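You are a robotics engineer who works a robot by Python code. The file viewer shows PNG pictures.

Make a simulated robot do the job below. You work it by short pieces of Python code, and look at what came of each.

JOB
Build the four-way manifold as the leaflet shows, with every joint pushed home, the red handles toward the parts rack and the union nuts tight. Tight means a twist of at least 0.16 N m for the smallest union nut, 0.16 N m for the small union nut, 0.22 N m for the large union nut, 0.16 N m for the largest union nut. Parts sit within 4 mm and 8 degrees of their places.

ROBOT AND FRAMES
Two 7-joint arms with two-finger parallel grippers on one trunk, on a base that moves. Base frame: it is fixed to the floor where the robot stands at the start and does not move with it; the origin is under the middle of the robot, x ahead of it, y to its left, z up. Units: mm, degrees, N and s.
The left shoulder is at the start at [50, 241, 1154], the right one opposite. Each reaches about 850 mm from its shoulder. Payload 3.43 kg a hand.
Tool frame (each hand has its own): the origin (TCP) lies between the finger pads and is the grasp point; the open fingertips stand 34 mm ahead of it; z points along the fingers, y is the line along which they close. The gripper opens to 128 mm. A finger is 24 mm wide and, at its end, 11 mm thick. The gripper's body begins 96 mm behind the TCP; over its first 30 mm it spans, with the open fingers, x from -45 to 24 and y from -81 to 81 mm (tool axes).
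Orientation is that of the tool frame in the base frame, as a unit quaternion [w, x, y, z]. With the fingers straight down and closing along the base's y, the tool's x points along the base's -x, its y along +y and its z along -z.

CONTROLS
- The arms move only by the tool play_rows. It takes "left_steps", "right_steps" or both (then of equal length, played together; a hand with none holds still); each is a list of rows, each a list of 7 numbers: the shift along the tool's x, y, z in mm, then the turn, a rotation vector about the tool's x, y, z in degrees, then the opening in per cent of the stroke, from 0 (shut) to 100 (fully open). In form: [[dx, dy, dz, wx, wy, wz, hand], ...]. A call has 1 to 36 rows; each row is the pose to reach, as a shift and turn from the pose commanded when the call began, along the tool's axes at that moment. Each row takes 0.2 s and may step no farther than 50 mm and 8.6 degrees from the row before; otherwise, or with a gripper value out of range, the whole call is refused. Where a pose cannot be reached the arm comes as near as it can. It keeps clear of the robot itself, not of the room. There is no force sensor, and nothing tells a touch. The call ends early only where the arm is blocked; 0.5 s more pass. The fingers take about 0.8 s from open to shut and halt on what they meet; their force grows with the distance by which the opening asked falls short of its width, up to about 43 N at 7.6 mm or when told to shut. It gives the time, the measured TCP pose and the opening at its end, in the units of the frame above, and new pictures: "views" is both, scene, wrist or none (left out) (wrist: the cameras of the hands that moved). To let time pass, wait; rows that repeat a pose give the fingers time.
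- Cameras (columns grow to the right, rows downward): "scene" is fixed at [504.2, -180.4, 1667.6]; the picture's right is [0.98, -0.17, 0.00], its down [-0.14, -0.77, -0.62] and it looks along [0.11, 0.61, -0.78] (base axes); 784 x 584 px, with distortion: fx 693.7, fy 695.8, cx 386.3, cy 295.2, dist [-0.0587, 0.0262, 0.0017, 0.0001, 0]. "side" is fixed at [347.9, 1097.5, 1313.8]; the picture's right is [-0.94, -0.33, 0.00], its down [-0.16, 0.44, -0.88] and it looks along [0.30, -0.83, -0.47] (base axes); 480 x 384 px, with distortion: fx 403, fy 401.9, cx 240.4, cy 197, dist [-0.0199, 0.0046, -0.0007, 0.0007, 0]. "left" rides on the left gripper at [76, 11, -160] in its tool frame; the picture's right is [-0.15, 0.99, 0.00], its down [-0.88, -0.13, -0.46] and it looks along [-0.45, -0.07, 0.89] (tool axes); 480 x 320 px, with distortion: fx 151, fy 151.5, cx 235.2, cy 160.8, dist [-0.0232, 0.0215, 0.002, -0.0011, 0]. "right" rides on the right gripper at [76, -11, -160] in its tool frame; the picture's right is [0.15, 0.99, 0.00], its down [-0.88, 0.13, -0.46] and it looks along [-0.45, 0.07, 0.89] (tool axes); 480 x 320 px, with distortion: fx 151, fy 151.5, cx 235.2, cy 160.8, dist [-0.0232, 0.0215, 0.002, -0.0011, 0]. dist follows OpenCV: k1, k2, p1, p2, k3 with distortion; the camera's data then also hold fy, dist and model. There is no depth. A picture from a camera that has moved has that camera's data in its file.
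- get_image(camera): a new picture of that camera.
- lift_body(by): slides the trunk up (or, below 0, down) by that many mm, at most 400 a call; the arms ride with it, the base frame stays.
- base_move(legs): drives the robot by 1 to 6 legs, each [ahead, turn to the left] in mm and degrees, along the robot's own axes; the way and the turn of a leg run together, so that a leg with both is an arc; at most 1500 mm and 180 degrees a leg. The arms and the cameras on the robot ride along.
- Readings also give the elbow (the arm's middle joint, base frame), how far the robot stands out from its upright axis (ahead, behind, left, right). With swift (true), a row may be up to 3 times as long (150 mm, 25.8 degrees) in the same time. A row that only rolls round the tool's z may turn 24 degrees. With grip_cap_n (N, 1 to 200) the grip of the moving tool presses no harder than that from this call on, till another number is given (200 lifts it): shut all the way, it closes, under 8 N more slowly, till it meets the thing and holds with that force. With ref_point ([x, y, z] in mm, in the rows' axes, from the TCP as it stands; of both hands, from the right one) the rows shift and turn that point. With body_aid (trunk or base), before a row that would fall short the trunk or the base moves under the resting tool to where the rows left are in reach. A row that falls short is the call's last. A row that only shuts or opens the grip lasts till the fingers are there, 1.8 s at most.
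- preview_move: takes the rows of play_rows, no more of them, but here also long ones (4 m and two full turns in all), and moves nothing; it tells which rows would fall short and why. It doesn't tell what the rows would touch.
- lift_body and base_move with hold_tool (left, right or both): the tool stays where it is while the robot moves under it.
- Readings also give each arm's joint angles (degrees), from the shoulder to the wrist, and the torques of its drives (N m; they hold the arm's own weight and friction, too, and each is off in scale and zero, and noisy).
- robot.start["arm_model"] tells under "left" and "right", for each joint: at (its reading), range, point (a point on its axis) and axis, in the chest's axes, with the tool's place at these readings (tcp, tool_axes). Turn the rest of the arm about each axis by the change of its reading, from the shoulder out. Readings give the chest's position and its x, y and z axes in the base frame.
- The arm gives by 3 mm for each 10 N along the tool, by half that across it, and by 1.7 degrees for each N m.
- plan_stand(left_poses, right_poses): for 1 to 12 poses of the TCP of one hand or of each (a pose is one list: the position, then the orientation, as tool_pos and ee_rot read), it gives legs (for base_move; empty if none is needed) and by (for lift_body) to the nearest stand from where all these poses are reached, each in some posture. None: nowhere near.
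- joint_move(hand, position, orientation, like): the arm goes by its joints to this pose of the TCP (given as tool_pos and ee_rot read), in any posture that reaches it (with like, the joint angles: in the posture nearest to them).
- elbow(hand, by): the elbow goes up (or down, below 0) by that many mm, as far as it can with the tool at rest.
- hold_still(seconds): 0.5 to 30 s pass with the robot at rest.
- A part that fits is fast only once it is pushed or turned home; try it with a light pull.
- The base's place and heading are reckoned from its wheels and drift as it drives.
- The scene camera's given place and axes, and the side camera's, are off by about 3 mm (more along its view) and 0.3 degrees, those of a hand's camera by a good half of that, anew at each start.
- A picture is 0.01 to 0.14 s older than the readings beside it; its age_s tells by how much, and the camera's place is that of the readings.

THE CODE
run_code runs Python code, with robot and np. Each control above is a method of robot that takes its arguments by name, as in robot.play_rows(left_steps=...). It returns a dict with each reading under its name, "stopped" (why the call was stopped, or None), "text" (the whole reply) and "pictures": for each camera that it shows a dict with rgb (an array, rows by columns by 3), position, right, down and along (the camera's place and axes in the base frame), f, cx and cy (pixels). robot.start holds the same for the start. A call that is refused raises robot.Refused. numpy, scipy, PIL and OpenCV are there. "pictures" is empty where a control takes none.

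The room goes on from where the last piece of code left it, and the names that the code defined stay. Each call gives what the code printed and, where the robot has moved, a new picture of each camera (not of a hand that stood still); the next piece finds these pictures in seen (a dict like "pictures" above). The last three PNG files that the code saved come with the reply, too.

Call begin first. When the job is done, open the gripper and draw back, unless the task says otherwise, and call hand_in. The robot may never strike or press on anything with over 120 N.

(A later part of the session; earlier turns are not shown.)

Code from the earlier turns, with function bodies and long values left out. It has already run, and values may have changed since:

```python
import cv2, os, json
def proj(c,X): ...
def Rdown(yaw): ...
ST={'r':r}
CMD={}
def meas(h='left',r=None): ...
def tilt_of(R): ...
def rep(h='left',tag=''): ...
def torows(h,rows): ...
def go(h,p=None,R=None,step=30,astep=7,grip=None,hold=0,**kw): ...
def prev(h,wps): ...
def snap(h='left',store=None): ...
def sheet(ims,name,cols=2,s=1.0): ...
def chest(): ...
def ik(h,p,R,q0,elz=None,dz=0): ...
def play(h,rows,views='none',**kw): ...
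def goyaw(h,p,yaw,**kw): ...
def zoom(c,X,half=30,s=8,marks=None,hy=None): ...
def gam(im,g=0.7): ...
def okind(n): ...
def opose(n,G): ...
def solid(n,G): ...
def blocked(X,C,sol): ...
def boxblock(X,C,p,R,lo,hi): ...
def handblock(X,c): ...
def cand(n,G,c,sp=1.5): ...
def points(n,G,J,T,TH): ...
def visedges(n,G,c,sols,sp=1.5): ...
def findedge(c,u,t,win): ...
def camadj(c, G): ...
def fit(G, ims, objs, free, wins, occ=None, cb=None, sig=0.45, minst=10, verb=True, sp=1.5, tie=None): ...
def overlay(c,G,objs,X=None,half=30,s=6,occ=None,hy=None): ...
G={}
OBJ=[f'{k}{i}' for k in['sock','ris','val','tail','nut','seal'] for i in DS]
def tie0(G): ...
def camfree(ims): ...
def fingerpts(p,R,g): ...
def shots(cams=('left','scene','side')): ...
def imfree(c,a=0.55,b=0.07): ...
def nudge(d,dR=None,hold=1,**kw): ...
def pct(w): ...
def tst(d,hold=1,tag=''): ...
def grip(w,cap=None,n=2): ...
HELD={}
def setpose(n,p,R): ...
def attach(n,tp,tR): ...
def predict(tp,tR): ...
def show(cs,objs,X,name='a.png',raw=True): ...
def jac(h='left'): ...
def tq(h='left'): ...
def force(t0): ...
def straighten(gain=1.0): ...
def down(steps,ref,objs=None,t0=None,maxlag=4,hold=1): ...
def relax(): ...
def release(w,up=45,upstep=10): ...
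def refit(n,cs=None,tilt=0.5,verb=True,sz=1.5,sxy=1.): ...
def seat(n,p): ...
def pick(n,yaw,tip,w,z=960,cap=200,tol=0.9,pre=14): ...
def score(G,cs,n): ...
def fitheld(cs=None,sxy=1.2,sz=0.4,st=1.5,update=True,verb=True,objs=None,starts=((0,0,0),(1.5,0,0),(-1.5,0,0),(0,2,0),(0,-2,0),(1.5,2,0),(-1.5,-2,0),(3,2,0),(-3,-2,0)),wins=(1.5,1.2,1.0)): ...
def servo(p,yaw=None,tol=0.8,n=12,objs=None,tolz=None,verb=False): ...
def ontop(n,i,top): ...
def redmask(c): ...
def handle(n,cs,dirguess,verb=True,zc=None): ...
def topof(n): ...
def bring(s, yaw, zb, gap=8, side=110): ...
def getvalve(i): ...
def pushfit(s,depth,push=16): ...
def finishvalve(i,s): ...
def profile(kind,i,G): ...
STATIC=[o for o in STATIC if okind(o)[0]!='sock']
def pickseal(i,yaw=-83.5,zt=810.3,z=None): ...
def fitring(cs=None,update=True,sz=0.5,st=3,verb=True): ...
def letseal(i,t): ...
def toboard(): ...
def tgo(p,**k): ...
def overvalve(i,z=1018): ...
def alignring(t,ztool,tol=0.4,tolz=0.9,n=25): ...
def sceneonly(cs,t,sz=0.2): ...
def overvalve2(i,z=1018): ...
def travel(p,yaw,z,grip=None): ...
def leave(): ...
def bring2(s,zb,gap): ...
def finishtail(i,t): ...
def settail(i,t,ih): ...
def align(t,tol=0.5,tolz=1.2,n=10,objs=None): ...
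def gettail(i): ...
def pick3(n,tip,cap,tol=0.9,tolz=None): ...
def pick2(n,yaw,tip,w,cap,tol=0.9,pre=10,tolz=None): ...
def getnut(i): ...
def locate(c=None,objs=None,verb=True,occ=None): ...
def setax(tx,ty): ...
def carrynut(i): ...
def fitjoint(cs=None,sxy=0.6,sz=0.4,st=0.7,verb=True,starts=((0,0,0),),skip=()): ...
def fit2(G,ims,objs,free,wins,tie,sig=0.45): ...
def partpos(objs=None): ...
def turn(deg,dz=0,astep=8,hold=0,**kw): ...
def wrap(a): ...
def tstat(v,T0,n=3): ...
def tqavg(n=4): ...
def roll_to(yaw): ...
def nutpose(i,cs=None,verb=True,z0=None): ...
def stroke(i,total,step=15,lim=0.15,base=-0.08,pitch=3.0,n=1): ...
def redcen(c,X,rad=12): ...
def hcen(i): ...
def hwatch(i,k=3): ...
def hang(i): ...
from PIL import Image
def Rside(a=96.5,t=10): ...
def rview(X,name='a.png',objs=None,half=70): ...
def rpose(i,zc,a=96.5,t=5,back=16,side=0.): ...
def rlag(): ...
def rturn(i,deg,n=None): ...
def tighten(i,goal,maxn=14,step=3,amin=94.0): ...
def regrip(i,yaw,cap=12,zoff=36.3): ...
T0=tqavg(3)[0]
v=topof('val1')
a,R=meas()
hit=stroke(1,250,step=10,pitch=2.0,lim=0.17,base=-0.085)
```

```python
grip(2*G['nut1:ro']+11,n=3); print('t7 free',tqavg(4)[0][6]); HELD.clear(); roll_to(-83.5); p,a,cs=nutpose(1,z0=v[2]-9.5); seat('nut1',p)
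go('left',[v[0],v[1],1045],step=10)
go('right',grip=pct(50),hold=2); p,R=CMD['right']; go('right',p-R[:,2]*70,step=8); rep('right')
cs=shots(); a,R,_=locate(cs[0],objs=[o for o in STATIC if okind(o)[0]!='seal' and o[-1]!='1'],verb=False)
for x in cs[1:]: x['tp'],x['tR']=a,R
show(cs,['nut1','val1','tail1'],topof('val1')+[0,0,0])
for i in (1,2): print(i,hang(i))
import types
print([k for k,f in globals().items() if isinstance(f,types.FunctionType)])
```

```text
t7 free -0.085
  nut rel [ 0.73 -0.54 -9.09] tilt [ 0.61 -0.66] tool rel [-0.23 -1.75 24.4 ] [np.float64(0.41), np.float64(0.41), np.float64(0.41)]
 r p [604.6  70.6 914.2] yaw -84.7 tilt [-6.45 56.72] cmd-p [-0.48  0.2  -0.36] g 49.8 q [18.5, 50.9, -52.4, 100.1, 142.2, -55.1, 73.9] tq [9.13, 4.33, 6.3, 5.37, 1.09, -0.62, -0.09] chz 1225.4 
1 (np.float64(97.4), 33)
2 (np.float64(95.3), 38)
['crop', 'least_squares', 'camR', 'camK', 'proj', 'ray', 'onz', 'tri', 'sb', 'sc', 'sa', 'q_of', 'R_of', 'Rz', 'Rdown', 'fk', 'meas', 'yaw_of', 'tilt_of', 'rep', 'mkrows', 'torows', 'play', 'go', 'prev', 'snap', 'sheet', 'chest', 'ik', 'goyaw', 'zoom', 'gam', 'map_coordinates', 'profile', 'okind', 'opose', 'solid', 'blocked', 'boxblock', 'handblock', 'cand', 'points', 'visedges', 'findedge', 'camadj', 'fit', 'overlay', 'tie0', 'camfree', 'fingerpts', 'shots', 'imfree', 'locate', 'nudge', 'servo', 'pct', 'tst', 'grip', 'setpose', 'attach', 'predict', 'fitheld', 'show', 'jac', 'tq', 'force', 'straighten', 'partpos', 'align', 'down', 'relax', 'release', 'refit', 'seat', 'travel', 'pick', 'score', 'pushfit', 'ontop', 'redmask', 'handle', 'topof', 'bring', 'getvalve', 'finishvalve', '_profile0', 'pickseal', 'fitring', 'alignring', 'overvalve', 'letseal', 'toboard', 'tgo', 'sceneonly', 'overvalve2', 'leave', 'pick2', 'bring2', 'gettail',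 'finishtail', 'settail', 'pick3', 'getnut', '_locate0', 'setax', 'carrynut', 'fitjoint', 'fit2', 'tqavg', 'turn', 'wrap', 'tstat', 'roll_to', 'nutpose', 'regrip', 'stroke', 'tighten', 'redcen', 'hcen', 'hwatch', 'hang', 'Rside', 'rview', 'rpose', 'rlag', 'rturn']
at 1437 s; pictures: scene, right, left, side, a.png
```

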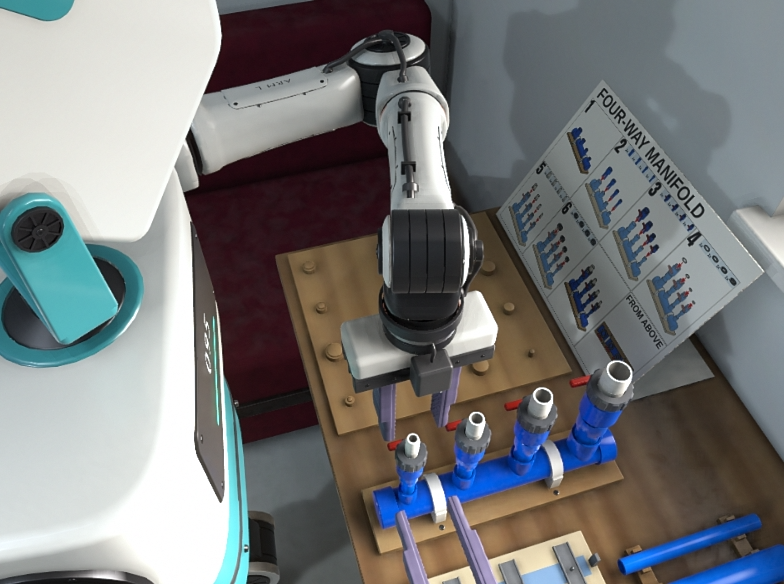

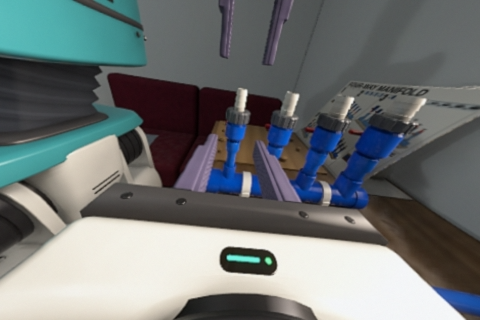

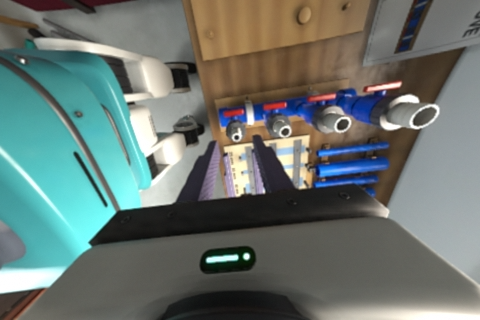

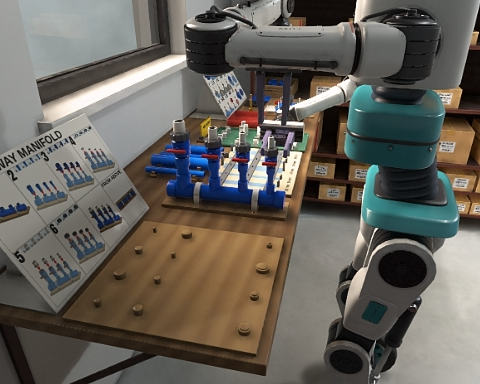

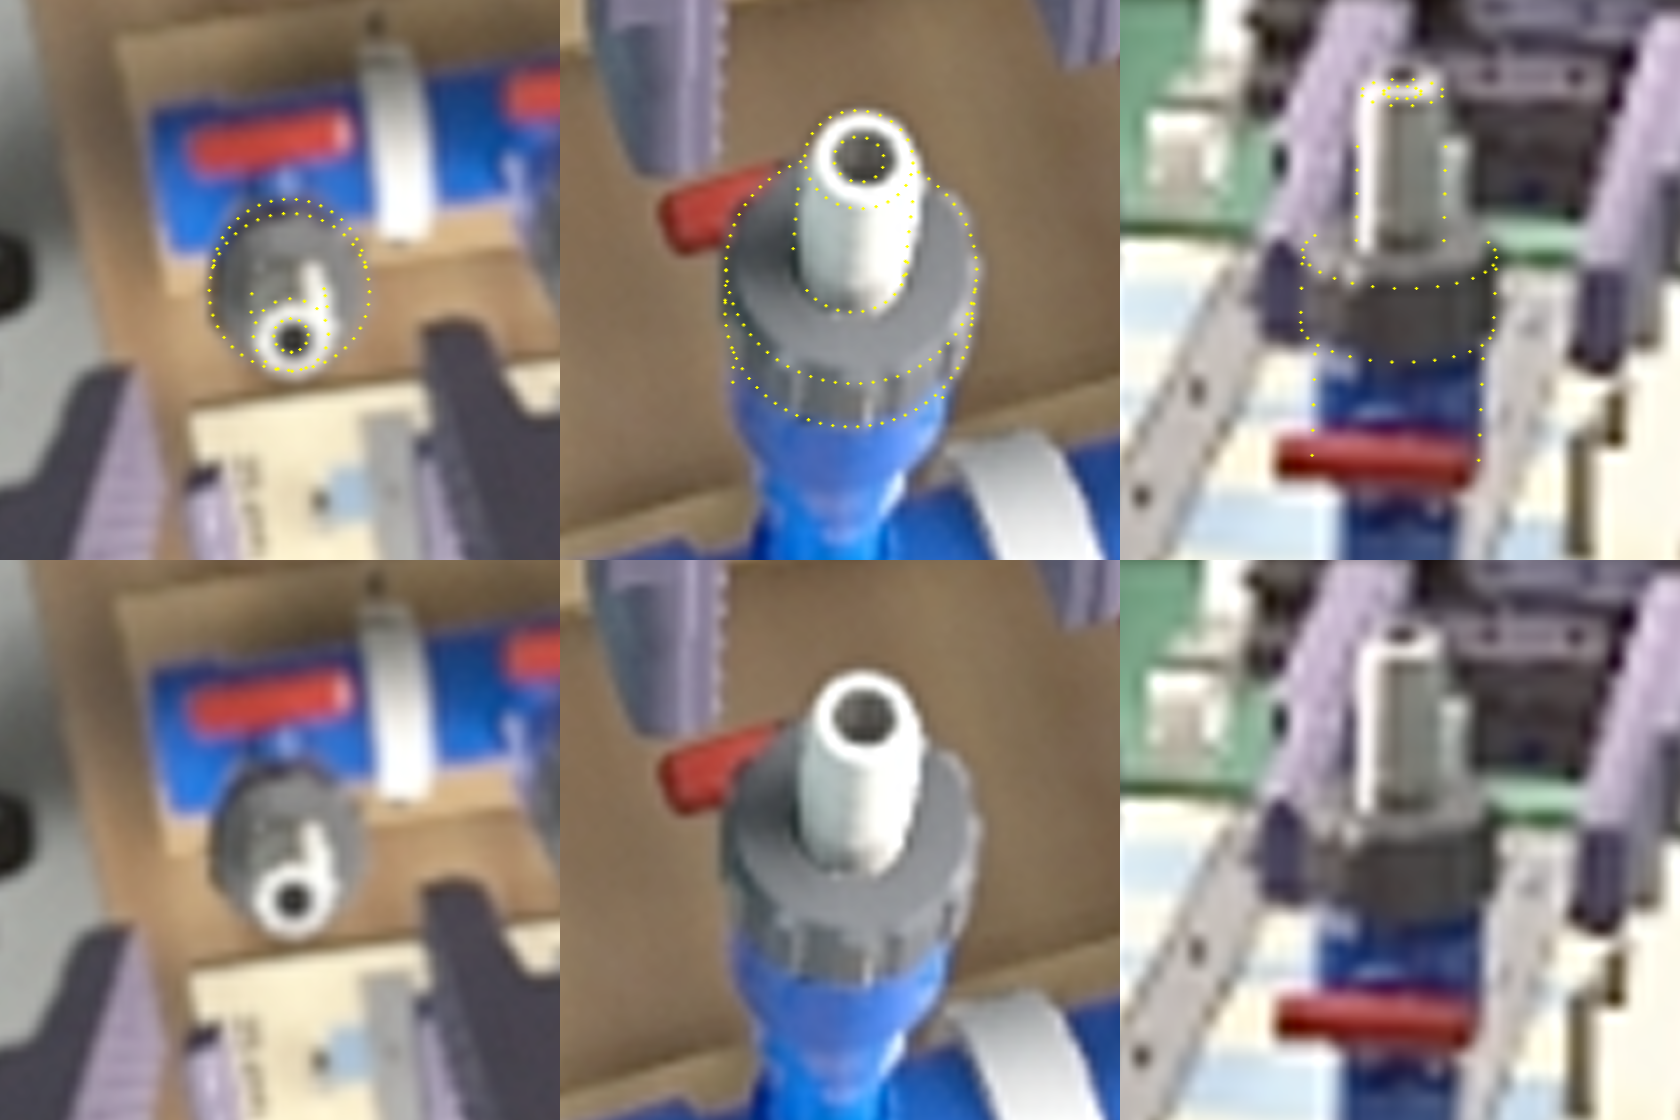

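```python
RC=[]
for i,zc in ((1,935),(2,938),(3,942),(4,948)):
    p,R=rpose(i,zc,t=5,back=85); go('right',p,R,step=10,astep=2,hold=1,grip=pct(100) if i==1 else None); c=shots(['right'])[0]; RC.append(c); print(i,rlag(),ST['r']['right_elbow'])
ims=[]
for i,c in zip((1,2,3,4),RC):
    X=topof(f'val{i}')+[0,0,-25]; ims.append(zoom({**c,'rgb':gam(c['rgb'])},X,22,9,hy=55))
sheet(ims,'a.png',4)
```

```text
1 (array([1.78, 1.57, 0.89]), array([-0.01,  0.23, -0.03])) [411.9, -347.5, 1041.6]
2 (array([2.48, 0.68, 2.04]), array([0.04, 0.29, 0.15])) [459.8, -313.1, 1024.5]
3 (array([ 0.55,  2.29, -1.69]), array([0.11, 0.25, 0.32])) [520.5, -261.8, 1032.4]
4 (array([ 0.58,  0.75, -0.19]), array([0.17, 0.18, 0.03])) [593.8, -163.0, 1070.6]
at 1444 s; pictures: scene, right, side, a.png
```

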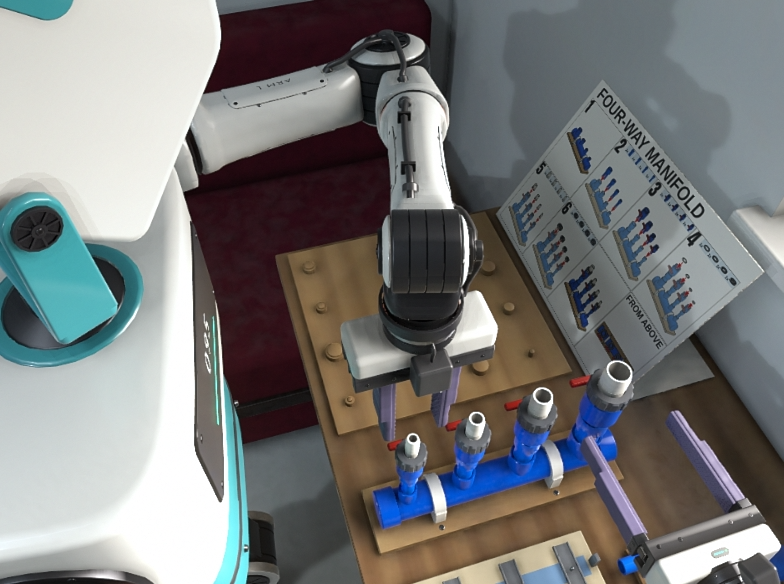

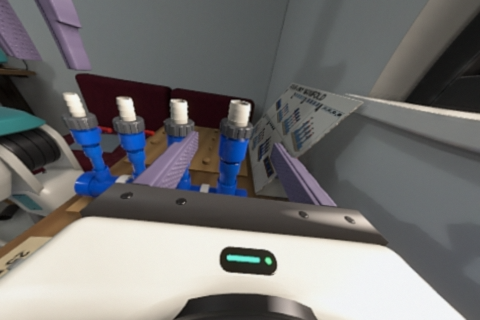

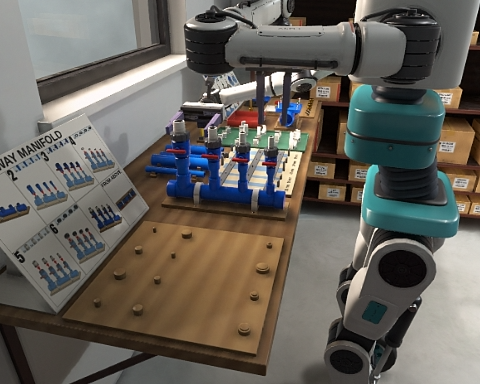

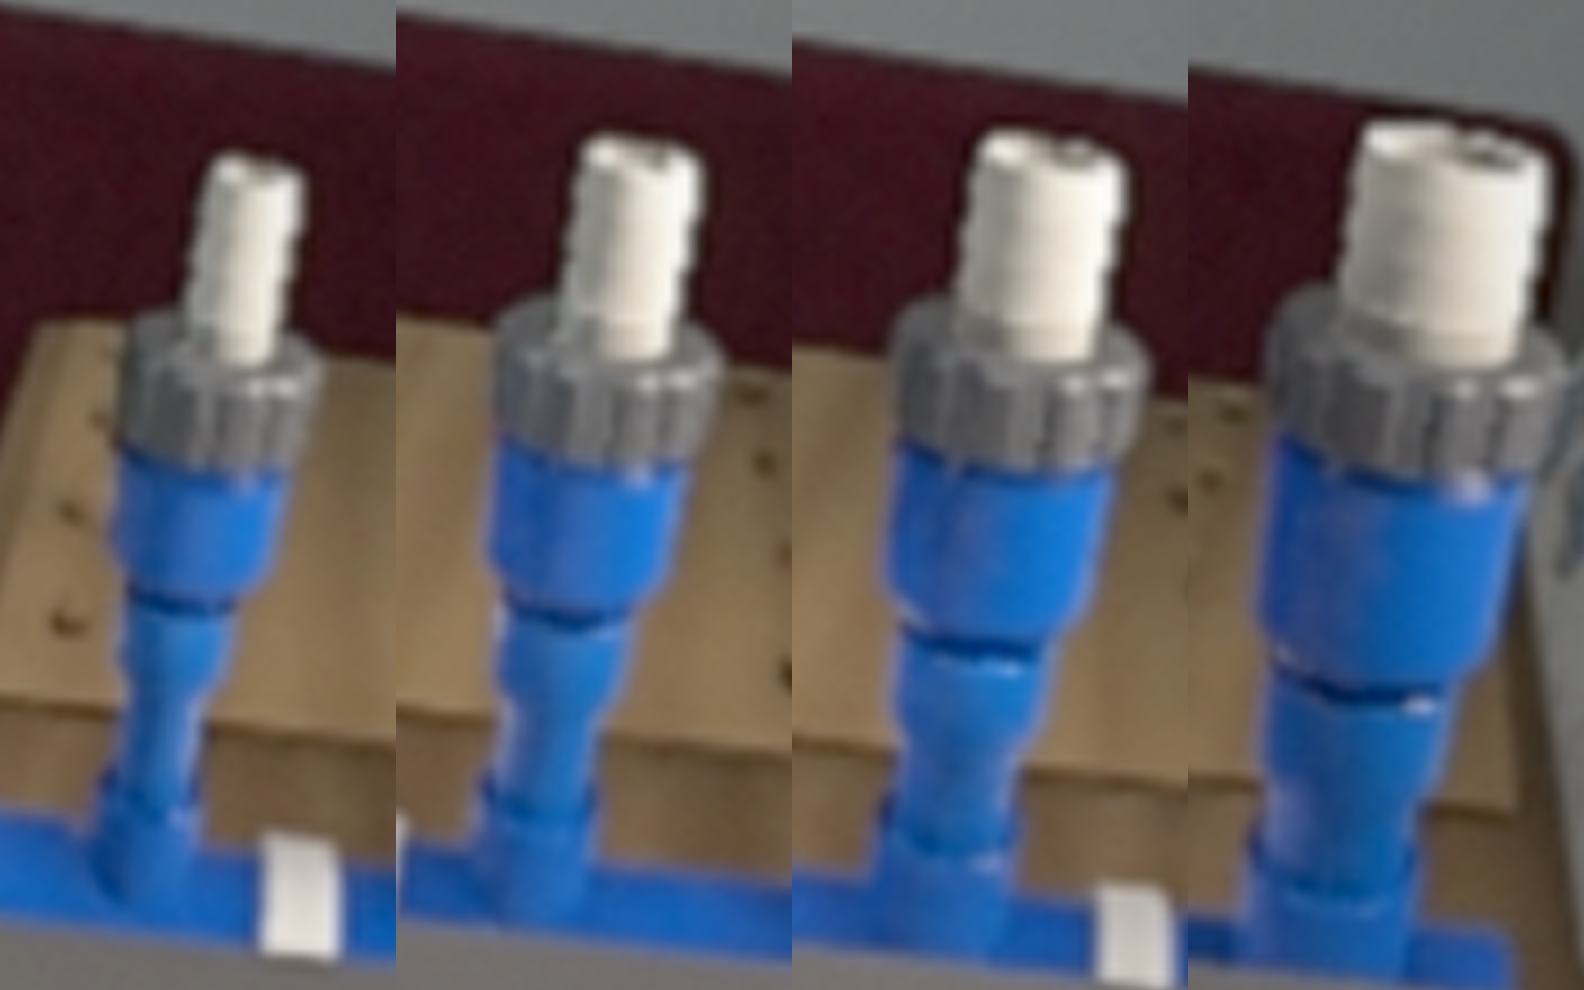

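```python
p,R=rpose(3,942,t=5,back=110); go('right',p,R,step=10,astep=2,hold=1)
def tailcen(c,i,rad=14):
    X=topof(f'tail{i}'); ca=camadj(c,G); uv=proj(ca,X); x0,y0=int(uv[0])-rad,int(uv[1])-rad
    return c['rgb'][y0:y0+2*rad,x0:x0+2*rad].astype(np.float32).mean(2)
def shift(a,b):
    w=np.eye(2,3,dtype=np.float32); cc,w=cv2.findTransformECC(a,b,w,cv2.MOTION_TRANSLATION,(3,100,1e-5),None,1); return np.round(w[:,2],2),round(cc,3)
def presscol(i,push=15):
    v=topof(f'val{i}'); top=G[f'nut{i}.z']+G[f'nut{i}:H']; w=2*G[f'tail{i}:r']+6
    go('left',[v[0],v[1],1050],Rdown(-83.5),step=12,grip=pct(w),hold=1); before=snap('scene'); hb=hwatch(i)
    go('left',[v[0],v[1],topof(f'tail{i}')[2]+34.5+5],step=8,hold=1); a,R,c=servo([v[0],v[1],topof(f'tail{i}')[2]+34.5+5],tol=1.0,n=6)
    nudge([0,0,top+34.5+4-a[2]],step=5); T1=tqavg(3)[0]; l0=meas()[0]-CMD['left'][0]
    for k in range(9):
        nudge([0,0,-3],step=3,hold=1); lag=meas()[0]-CMD['left'][0]; print('  tip-top %.1f'%(meas()[0][2]-34.5-top),'lag',lag,'F',np.round(force(T1)),'g',ST['r']['left_grip_width'])
        if lag[2]>push-2: break
    cs=shots(); show(cs,[f'nut{i}',f'tail{i}'],v+[0,0,10],name='a.png')
    nudge([0,0,lag[2]+4],step=3); go('left',[v[0],v[1],1050],step=8,hold=1); after=snap('scene')
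    print('tail shift px',shift(tailcen(before,i),tailcen(after,i)),'handle',hwatch(i)-hb,hang(i))
presscol(3)
```

```text
servo errs [0.2 1.1 1.9] [-0.8 -0.2  1. ] yaw -83.58 tilt [-0.12 -0.2 ]
  tip-top 3.0 lag [ 0.43 -1.   -0.2 ] F [ 0.  0. -1.] g 32.3
  tip-top 0.1 lag [ 2.33 -0.4  -0.1 ] F [ 0.  1. -0.] g 32.3
  tip-top -0.1 lag [ 2.33 -0.5   2.7 ] F [ 1. -1. -6.] g 32.3
  tip-top -1.4 lag [ 1.13 -1.7   4.4 ] F [  1.  -1. -10.] g 32.3
  tip-top -1.5 lag [ 1.03 -1.8   7.3 ] F [  2.  -2. -19.] g 32.3
  tip-top -1.5 lag [ 1.03 -2.   10.3 ] F [  3.  -3. -25.] g 32.3
  tip-top -1.6 lag [ 1.03 -2.1  13.2 ] F [  3.  -4. -28.] g 32.3
tail shift px (array([-0.11,  1.19], dtype=float32), 0.962) handle [ 0.06 -0.14  1.97] (np.float64(95.8), 43)
at 1461 s; pictures: scene, right, left, side, a.png
```

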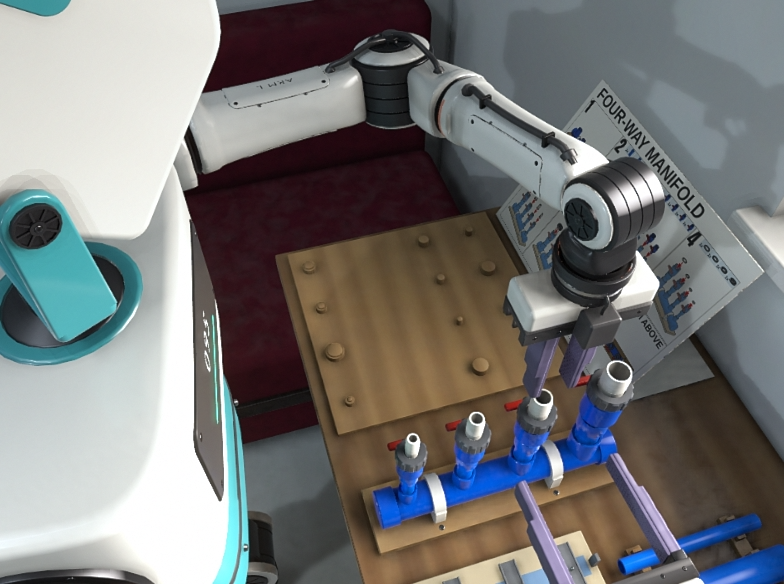

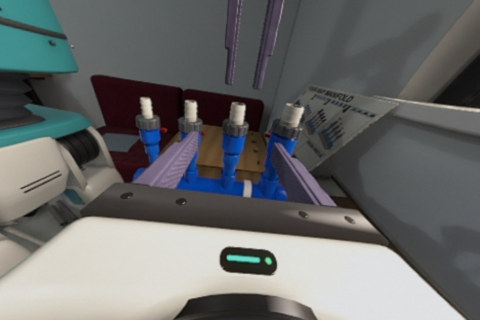

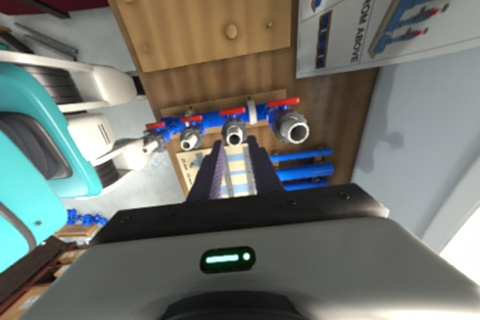

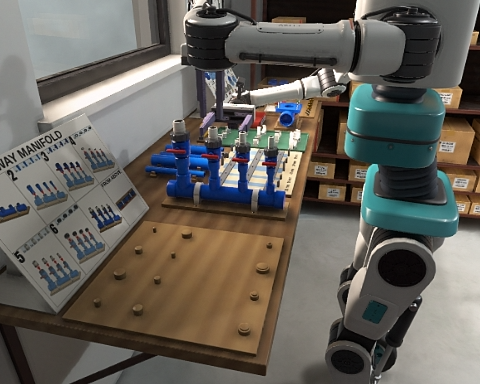

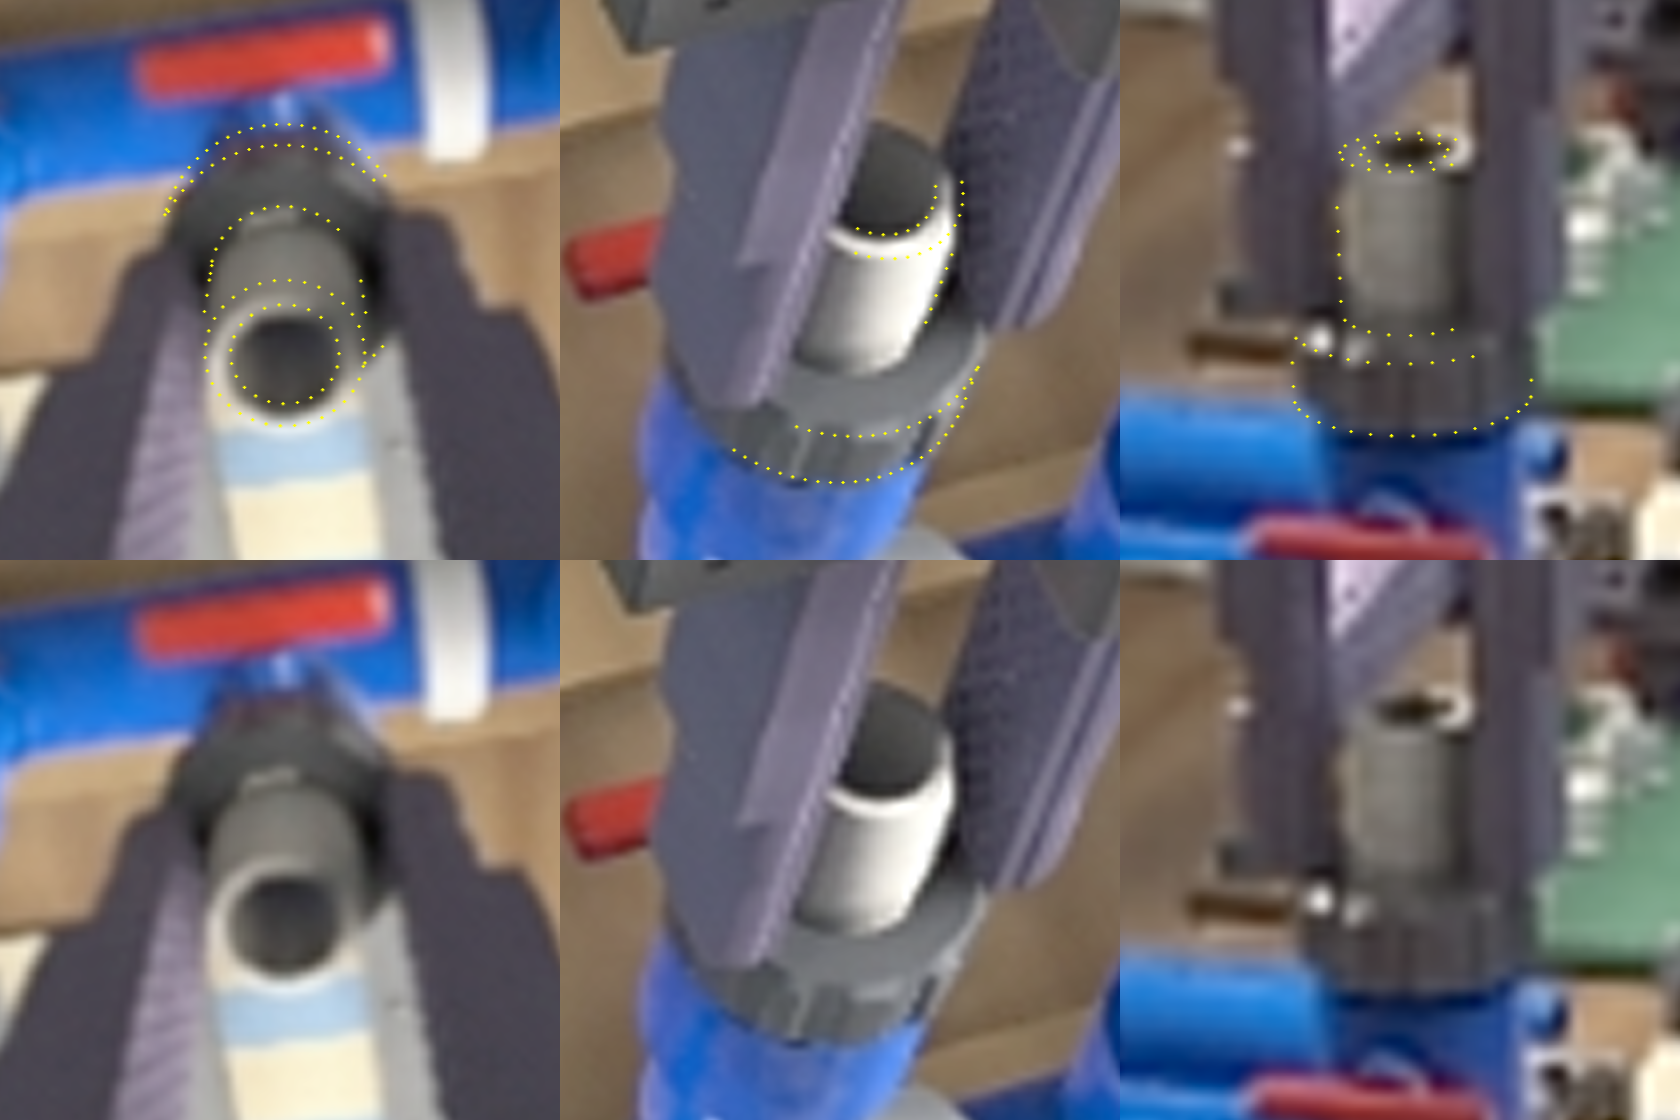

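```python
p,R=CMD['right']; go('right',p-R[:,2]*70+[0,0,40],step=12,hold=0)
go('left',[748.1,177.5,1065],grip=100,step=10,hold=2)
for i in (4,3,2,1):
    v=topof(f'val{i}'); go('left',[v[0],v[1],1062],step=14,hold=1); print(i,hang(i))
go('left',[690,330,1080],step=18,hold=1)
s=snap('scene'); Image.fromarray(cv2.resize(s['rgb'][70:420,480:780],None,fx=4,fy=4,interpolation=cv2.INTER_CUBIC)).save('a.png')
Image.fromarray(cv2.resize(s['rgb'][340:560,350:660],None,fx=5,fy=5,interpolation=cv2.INTER_CUBIC)).save('b.png')
s2=snap('side'); Image.fromarray(cv2.resize(s2['rgb'][100:310,0:310],None,fx=5,fy=5,interpolation=cv2.INTER_CUBIC)).save('c.png')
```

```text
4 (np.float64(96.6), 51)
3 (np.float64(95.5), 44)
2 (np.float64(96.1), 37)
1 (np.float64(97.1), 33)
at 1474 s; pictures: scene, right, left, side, a.png, b.png, c.png
```

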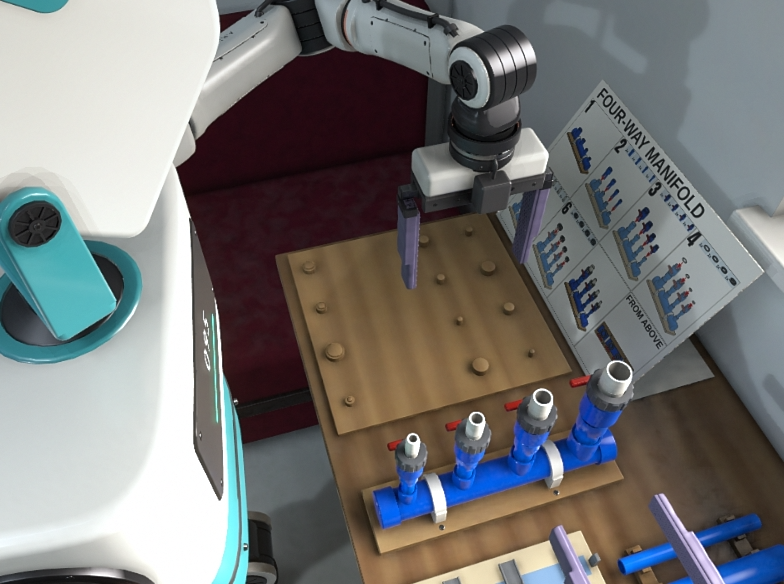

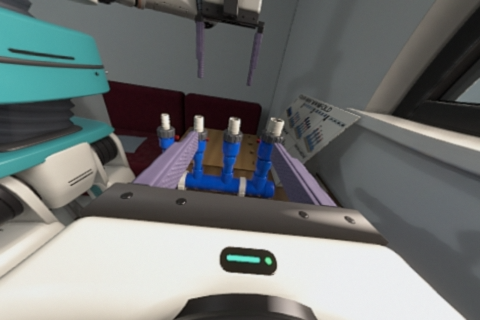

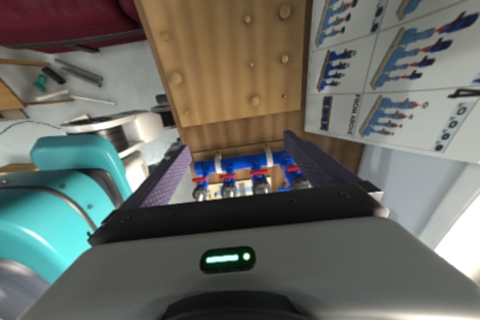

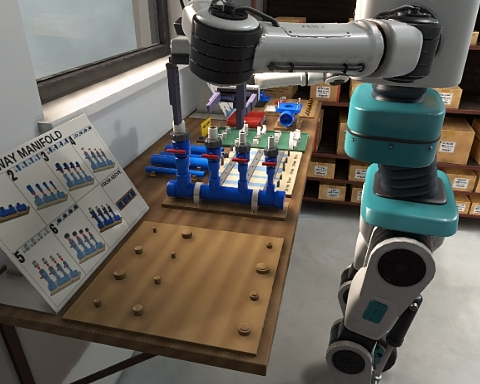

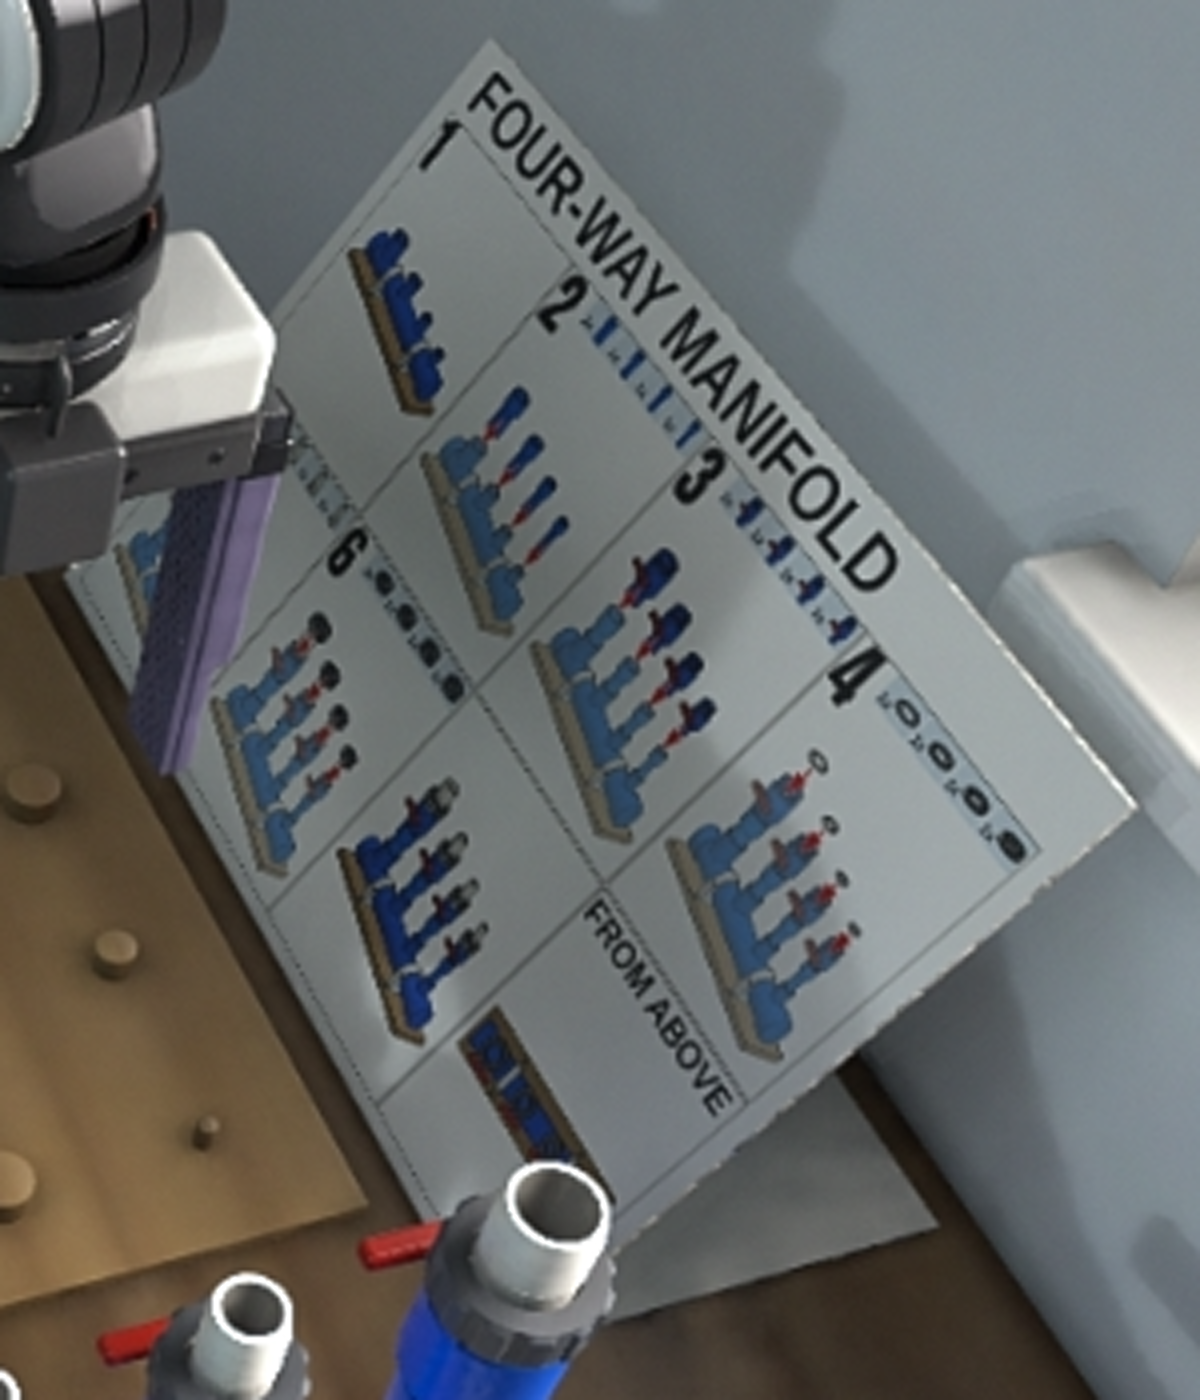

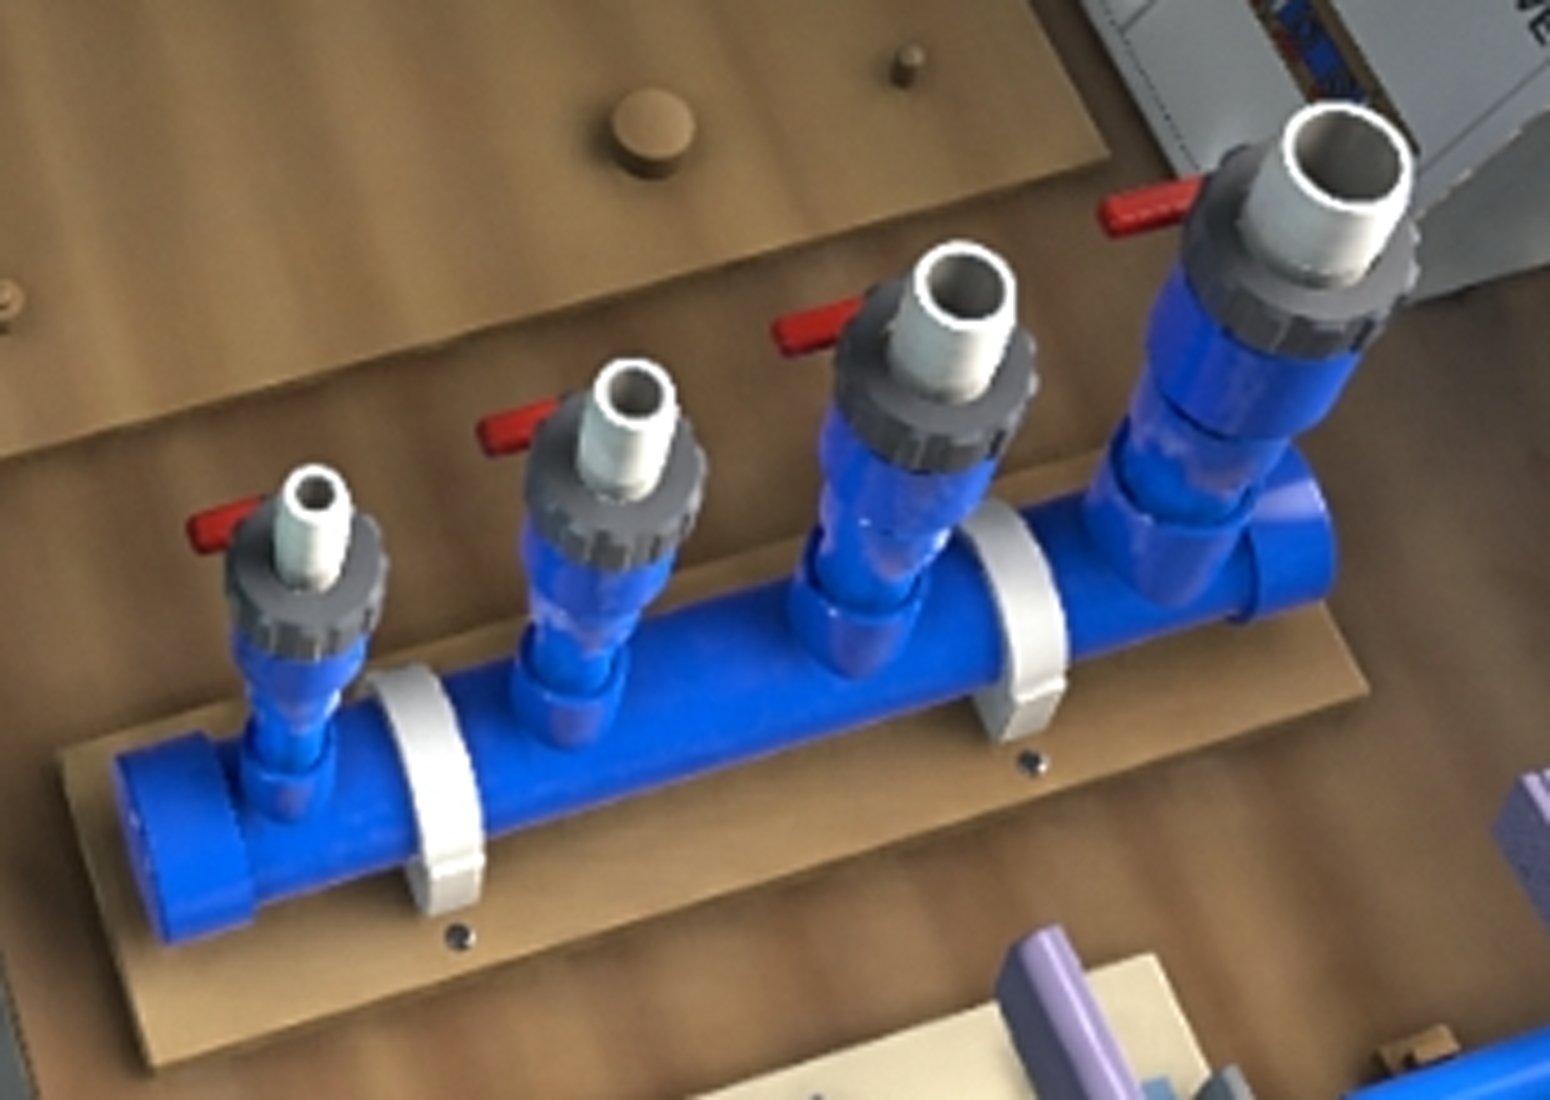

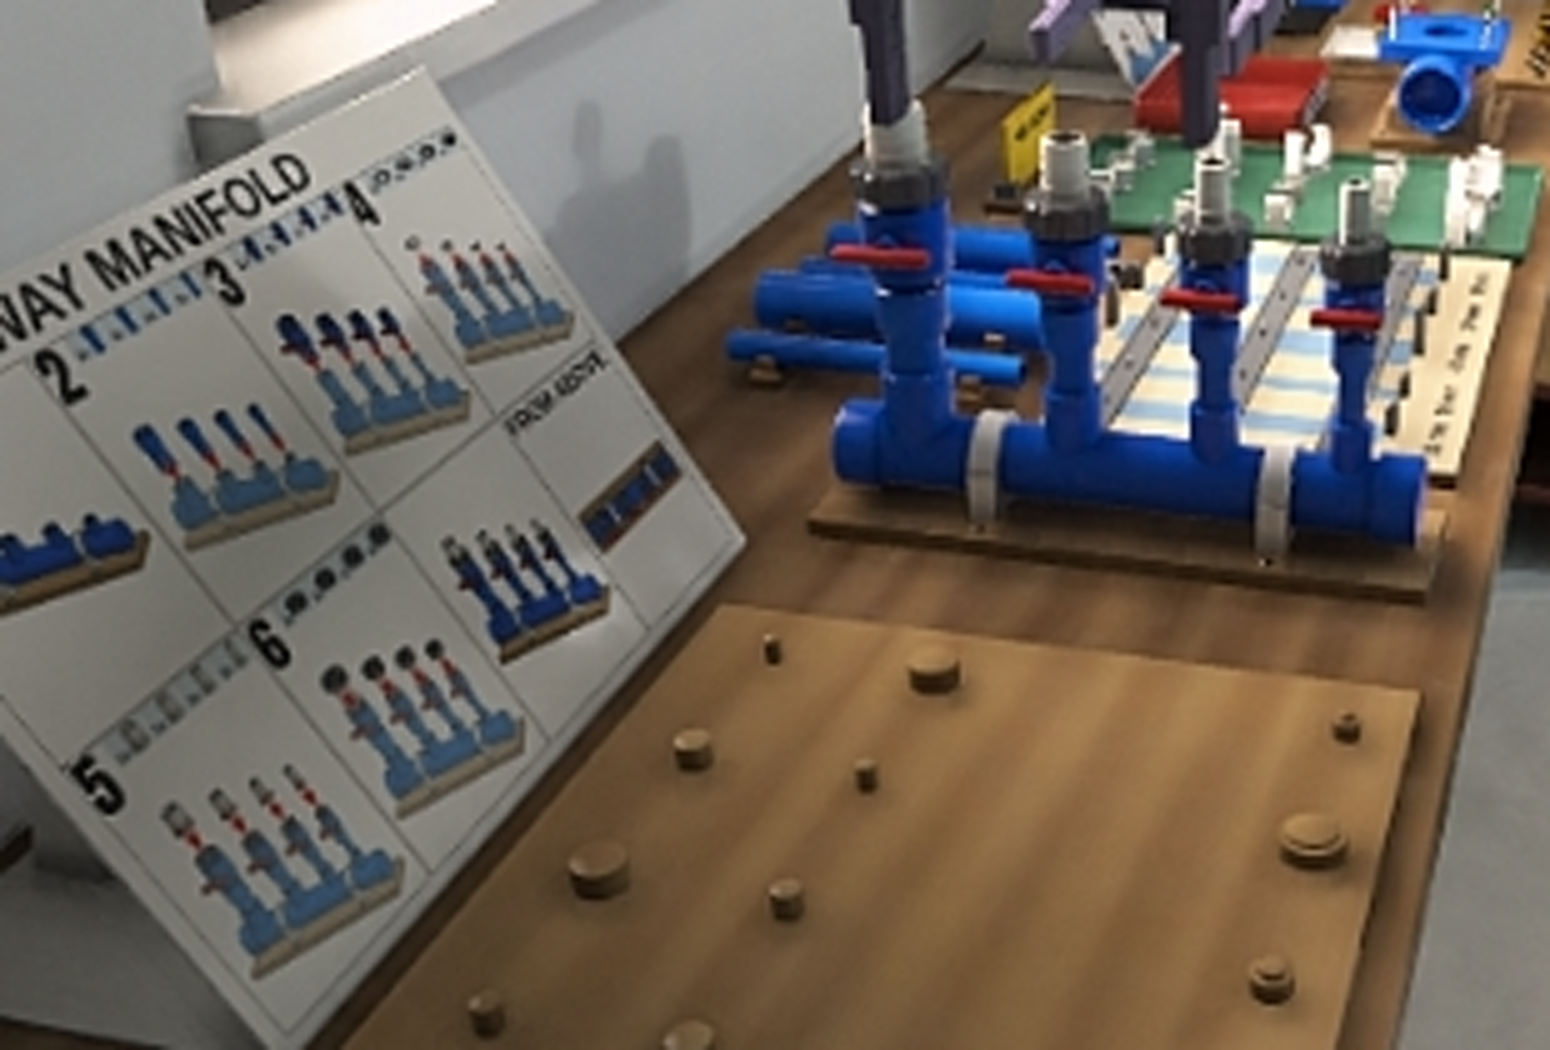

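```python
p,R=CMD['right']; go('right',p+[-20,-50,60],step=14,hold=0); go('left',[690,360,1100],step=14,hold=0)
r=robot.hold_still(seconds=3); ST['r']=r; rep('left'); rep('right')
cs=shots(['scene']); c=cs[0]
sheet([overlay(c,G,[f'nut{i}',f'tail{i}',f'val{i}'],topof(f'val{i}')+[0,0,0],40,5,occ=OBJ) for i in (1,2,3,4)],'a.png',4)
```

```text
l p [ 689.2  358.9 1100.7] yaw -83.5 tilt [0.08 0.09] cmd-p [ 0.8  1.1 -0.7] g 128.1 q [95.7, 50.5, -76.5, 110.3, 99.8, -105.5, -22.6] tq [12.72, -0.19, 4.65, -1.5, -0.06, -0.03, -0.05] chz 1229.2 
 r p [ 748.9  -50.3 1057.2] yaw -86.0 tilt [-6.57 56.71] cmd-p [-0.55 -0.37  0.49] g 100.1 q [42.7, 51.1, -43.0, 77.1, 146.8, -81.9, 90.9] tq [15.79, 4.09, 7.8, 4.1, 1.38, -0.04, -0.02] chz 1229.2
at 1479 s; pictures: scene, right, left, side, a.png
```

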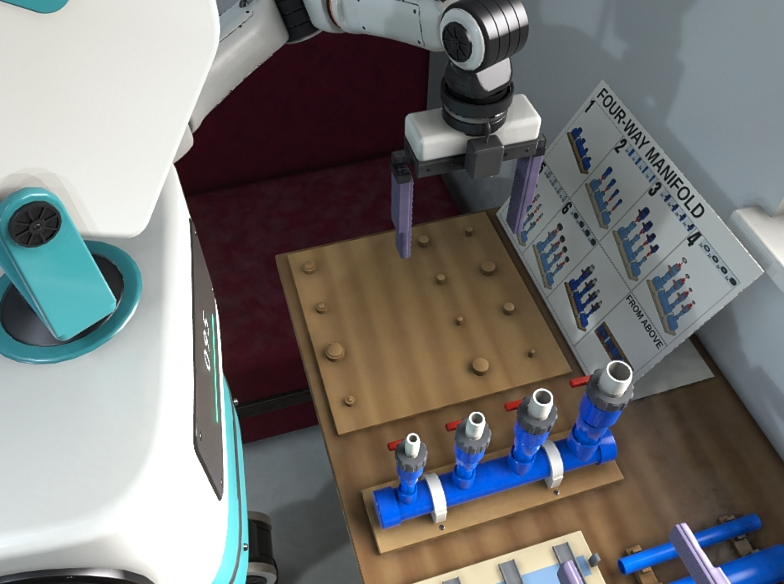

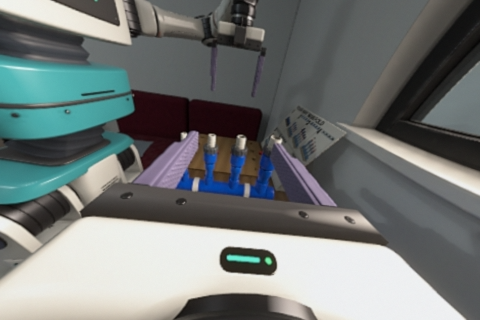

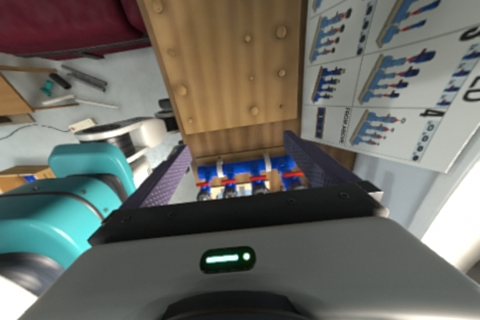

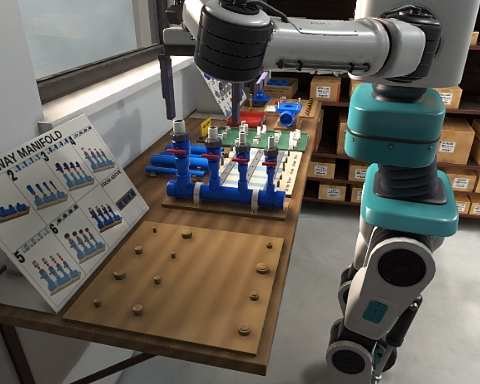

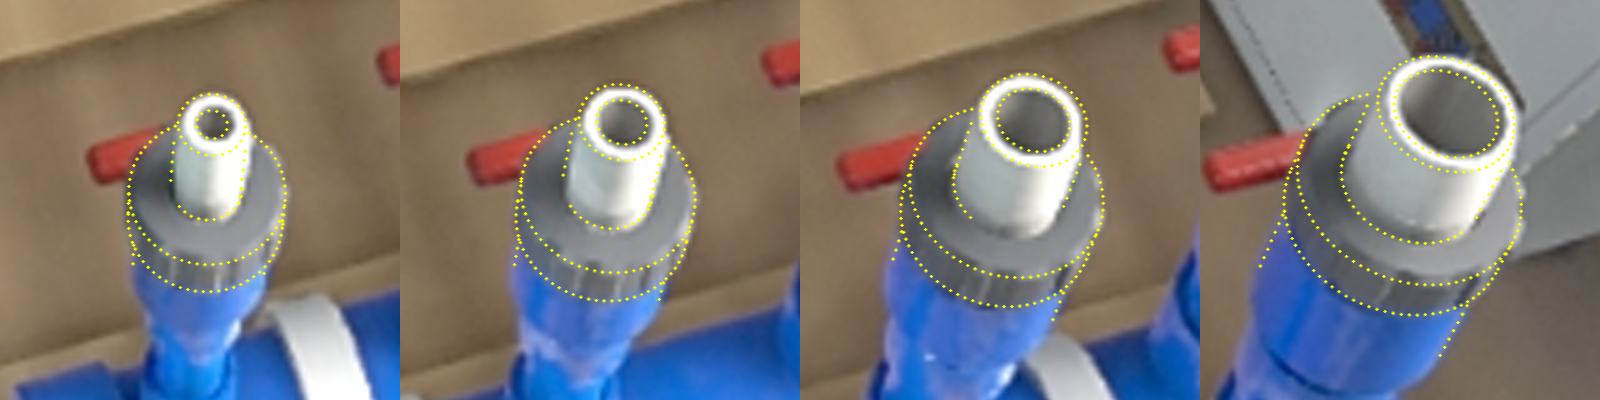

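Request:
hand_in()

```text
Handed in.
```

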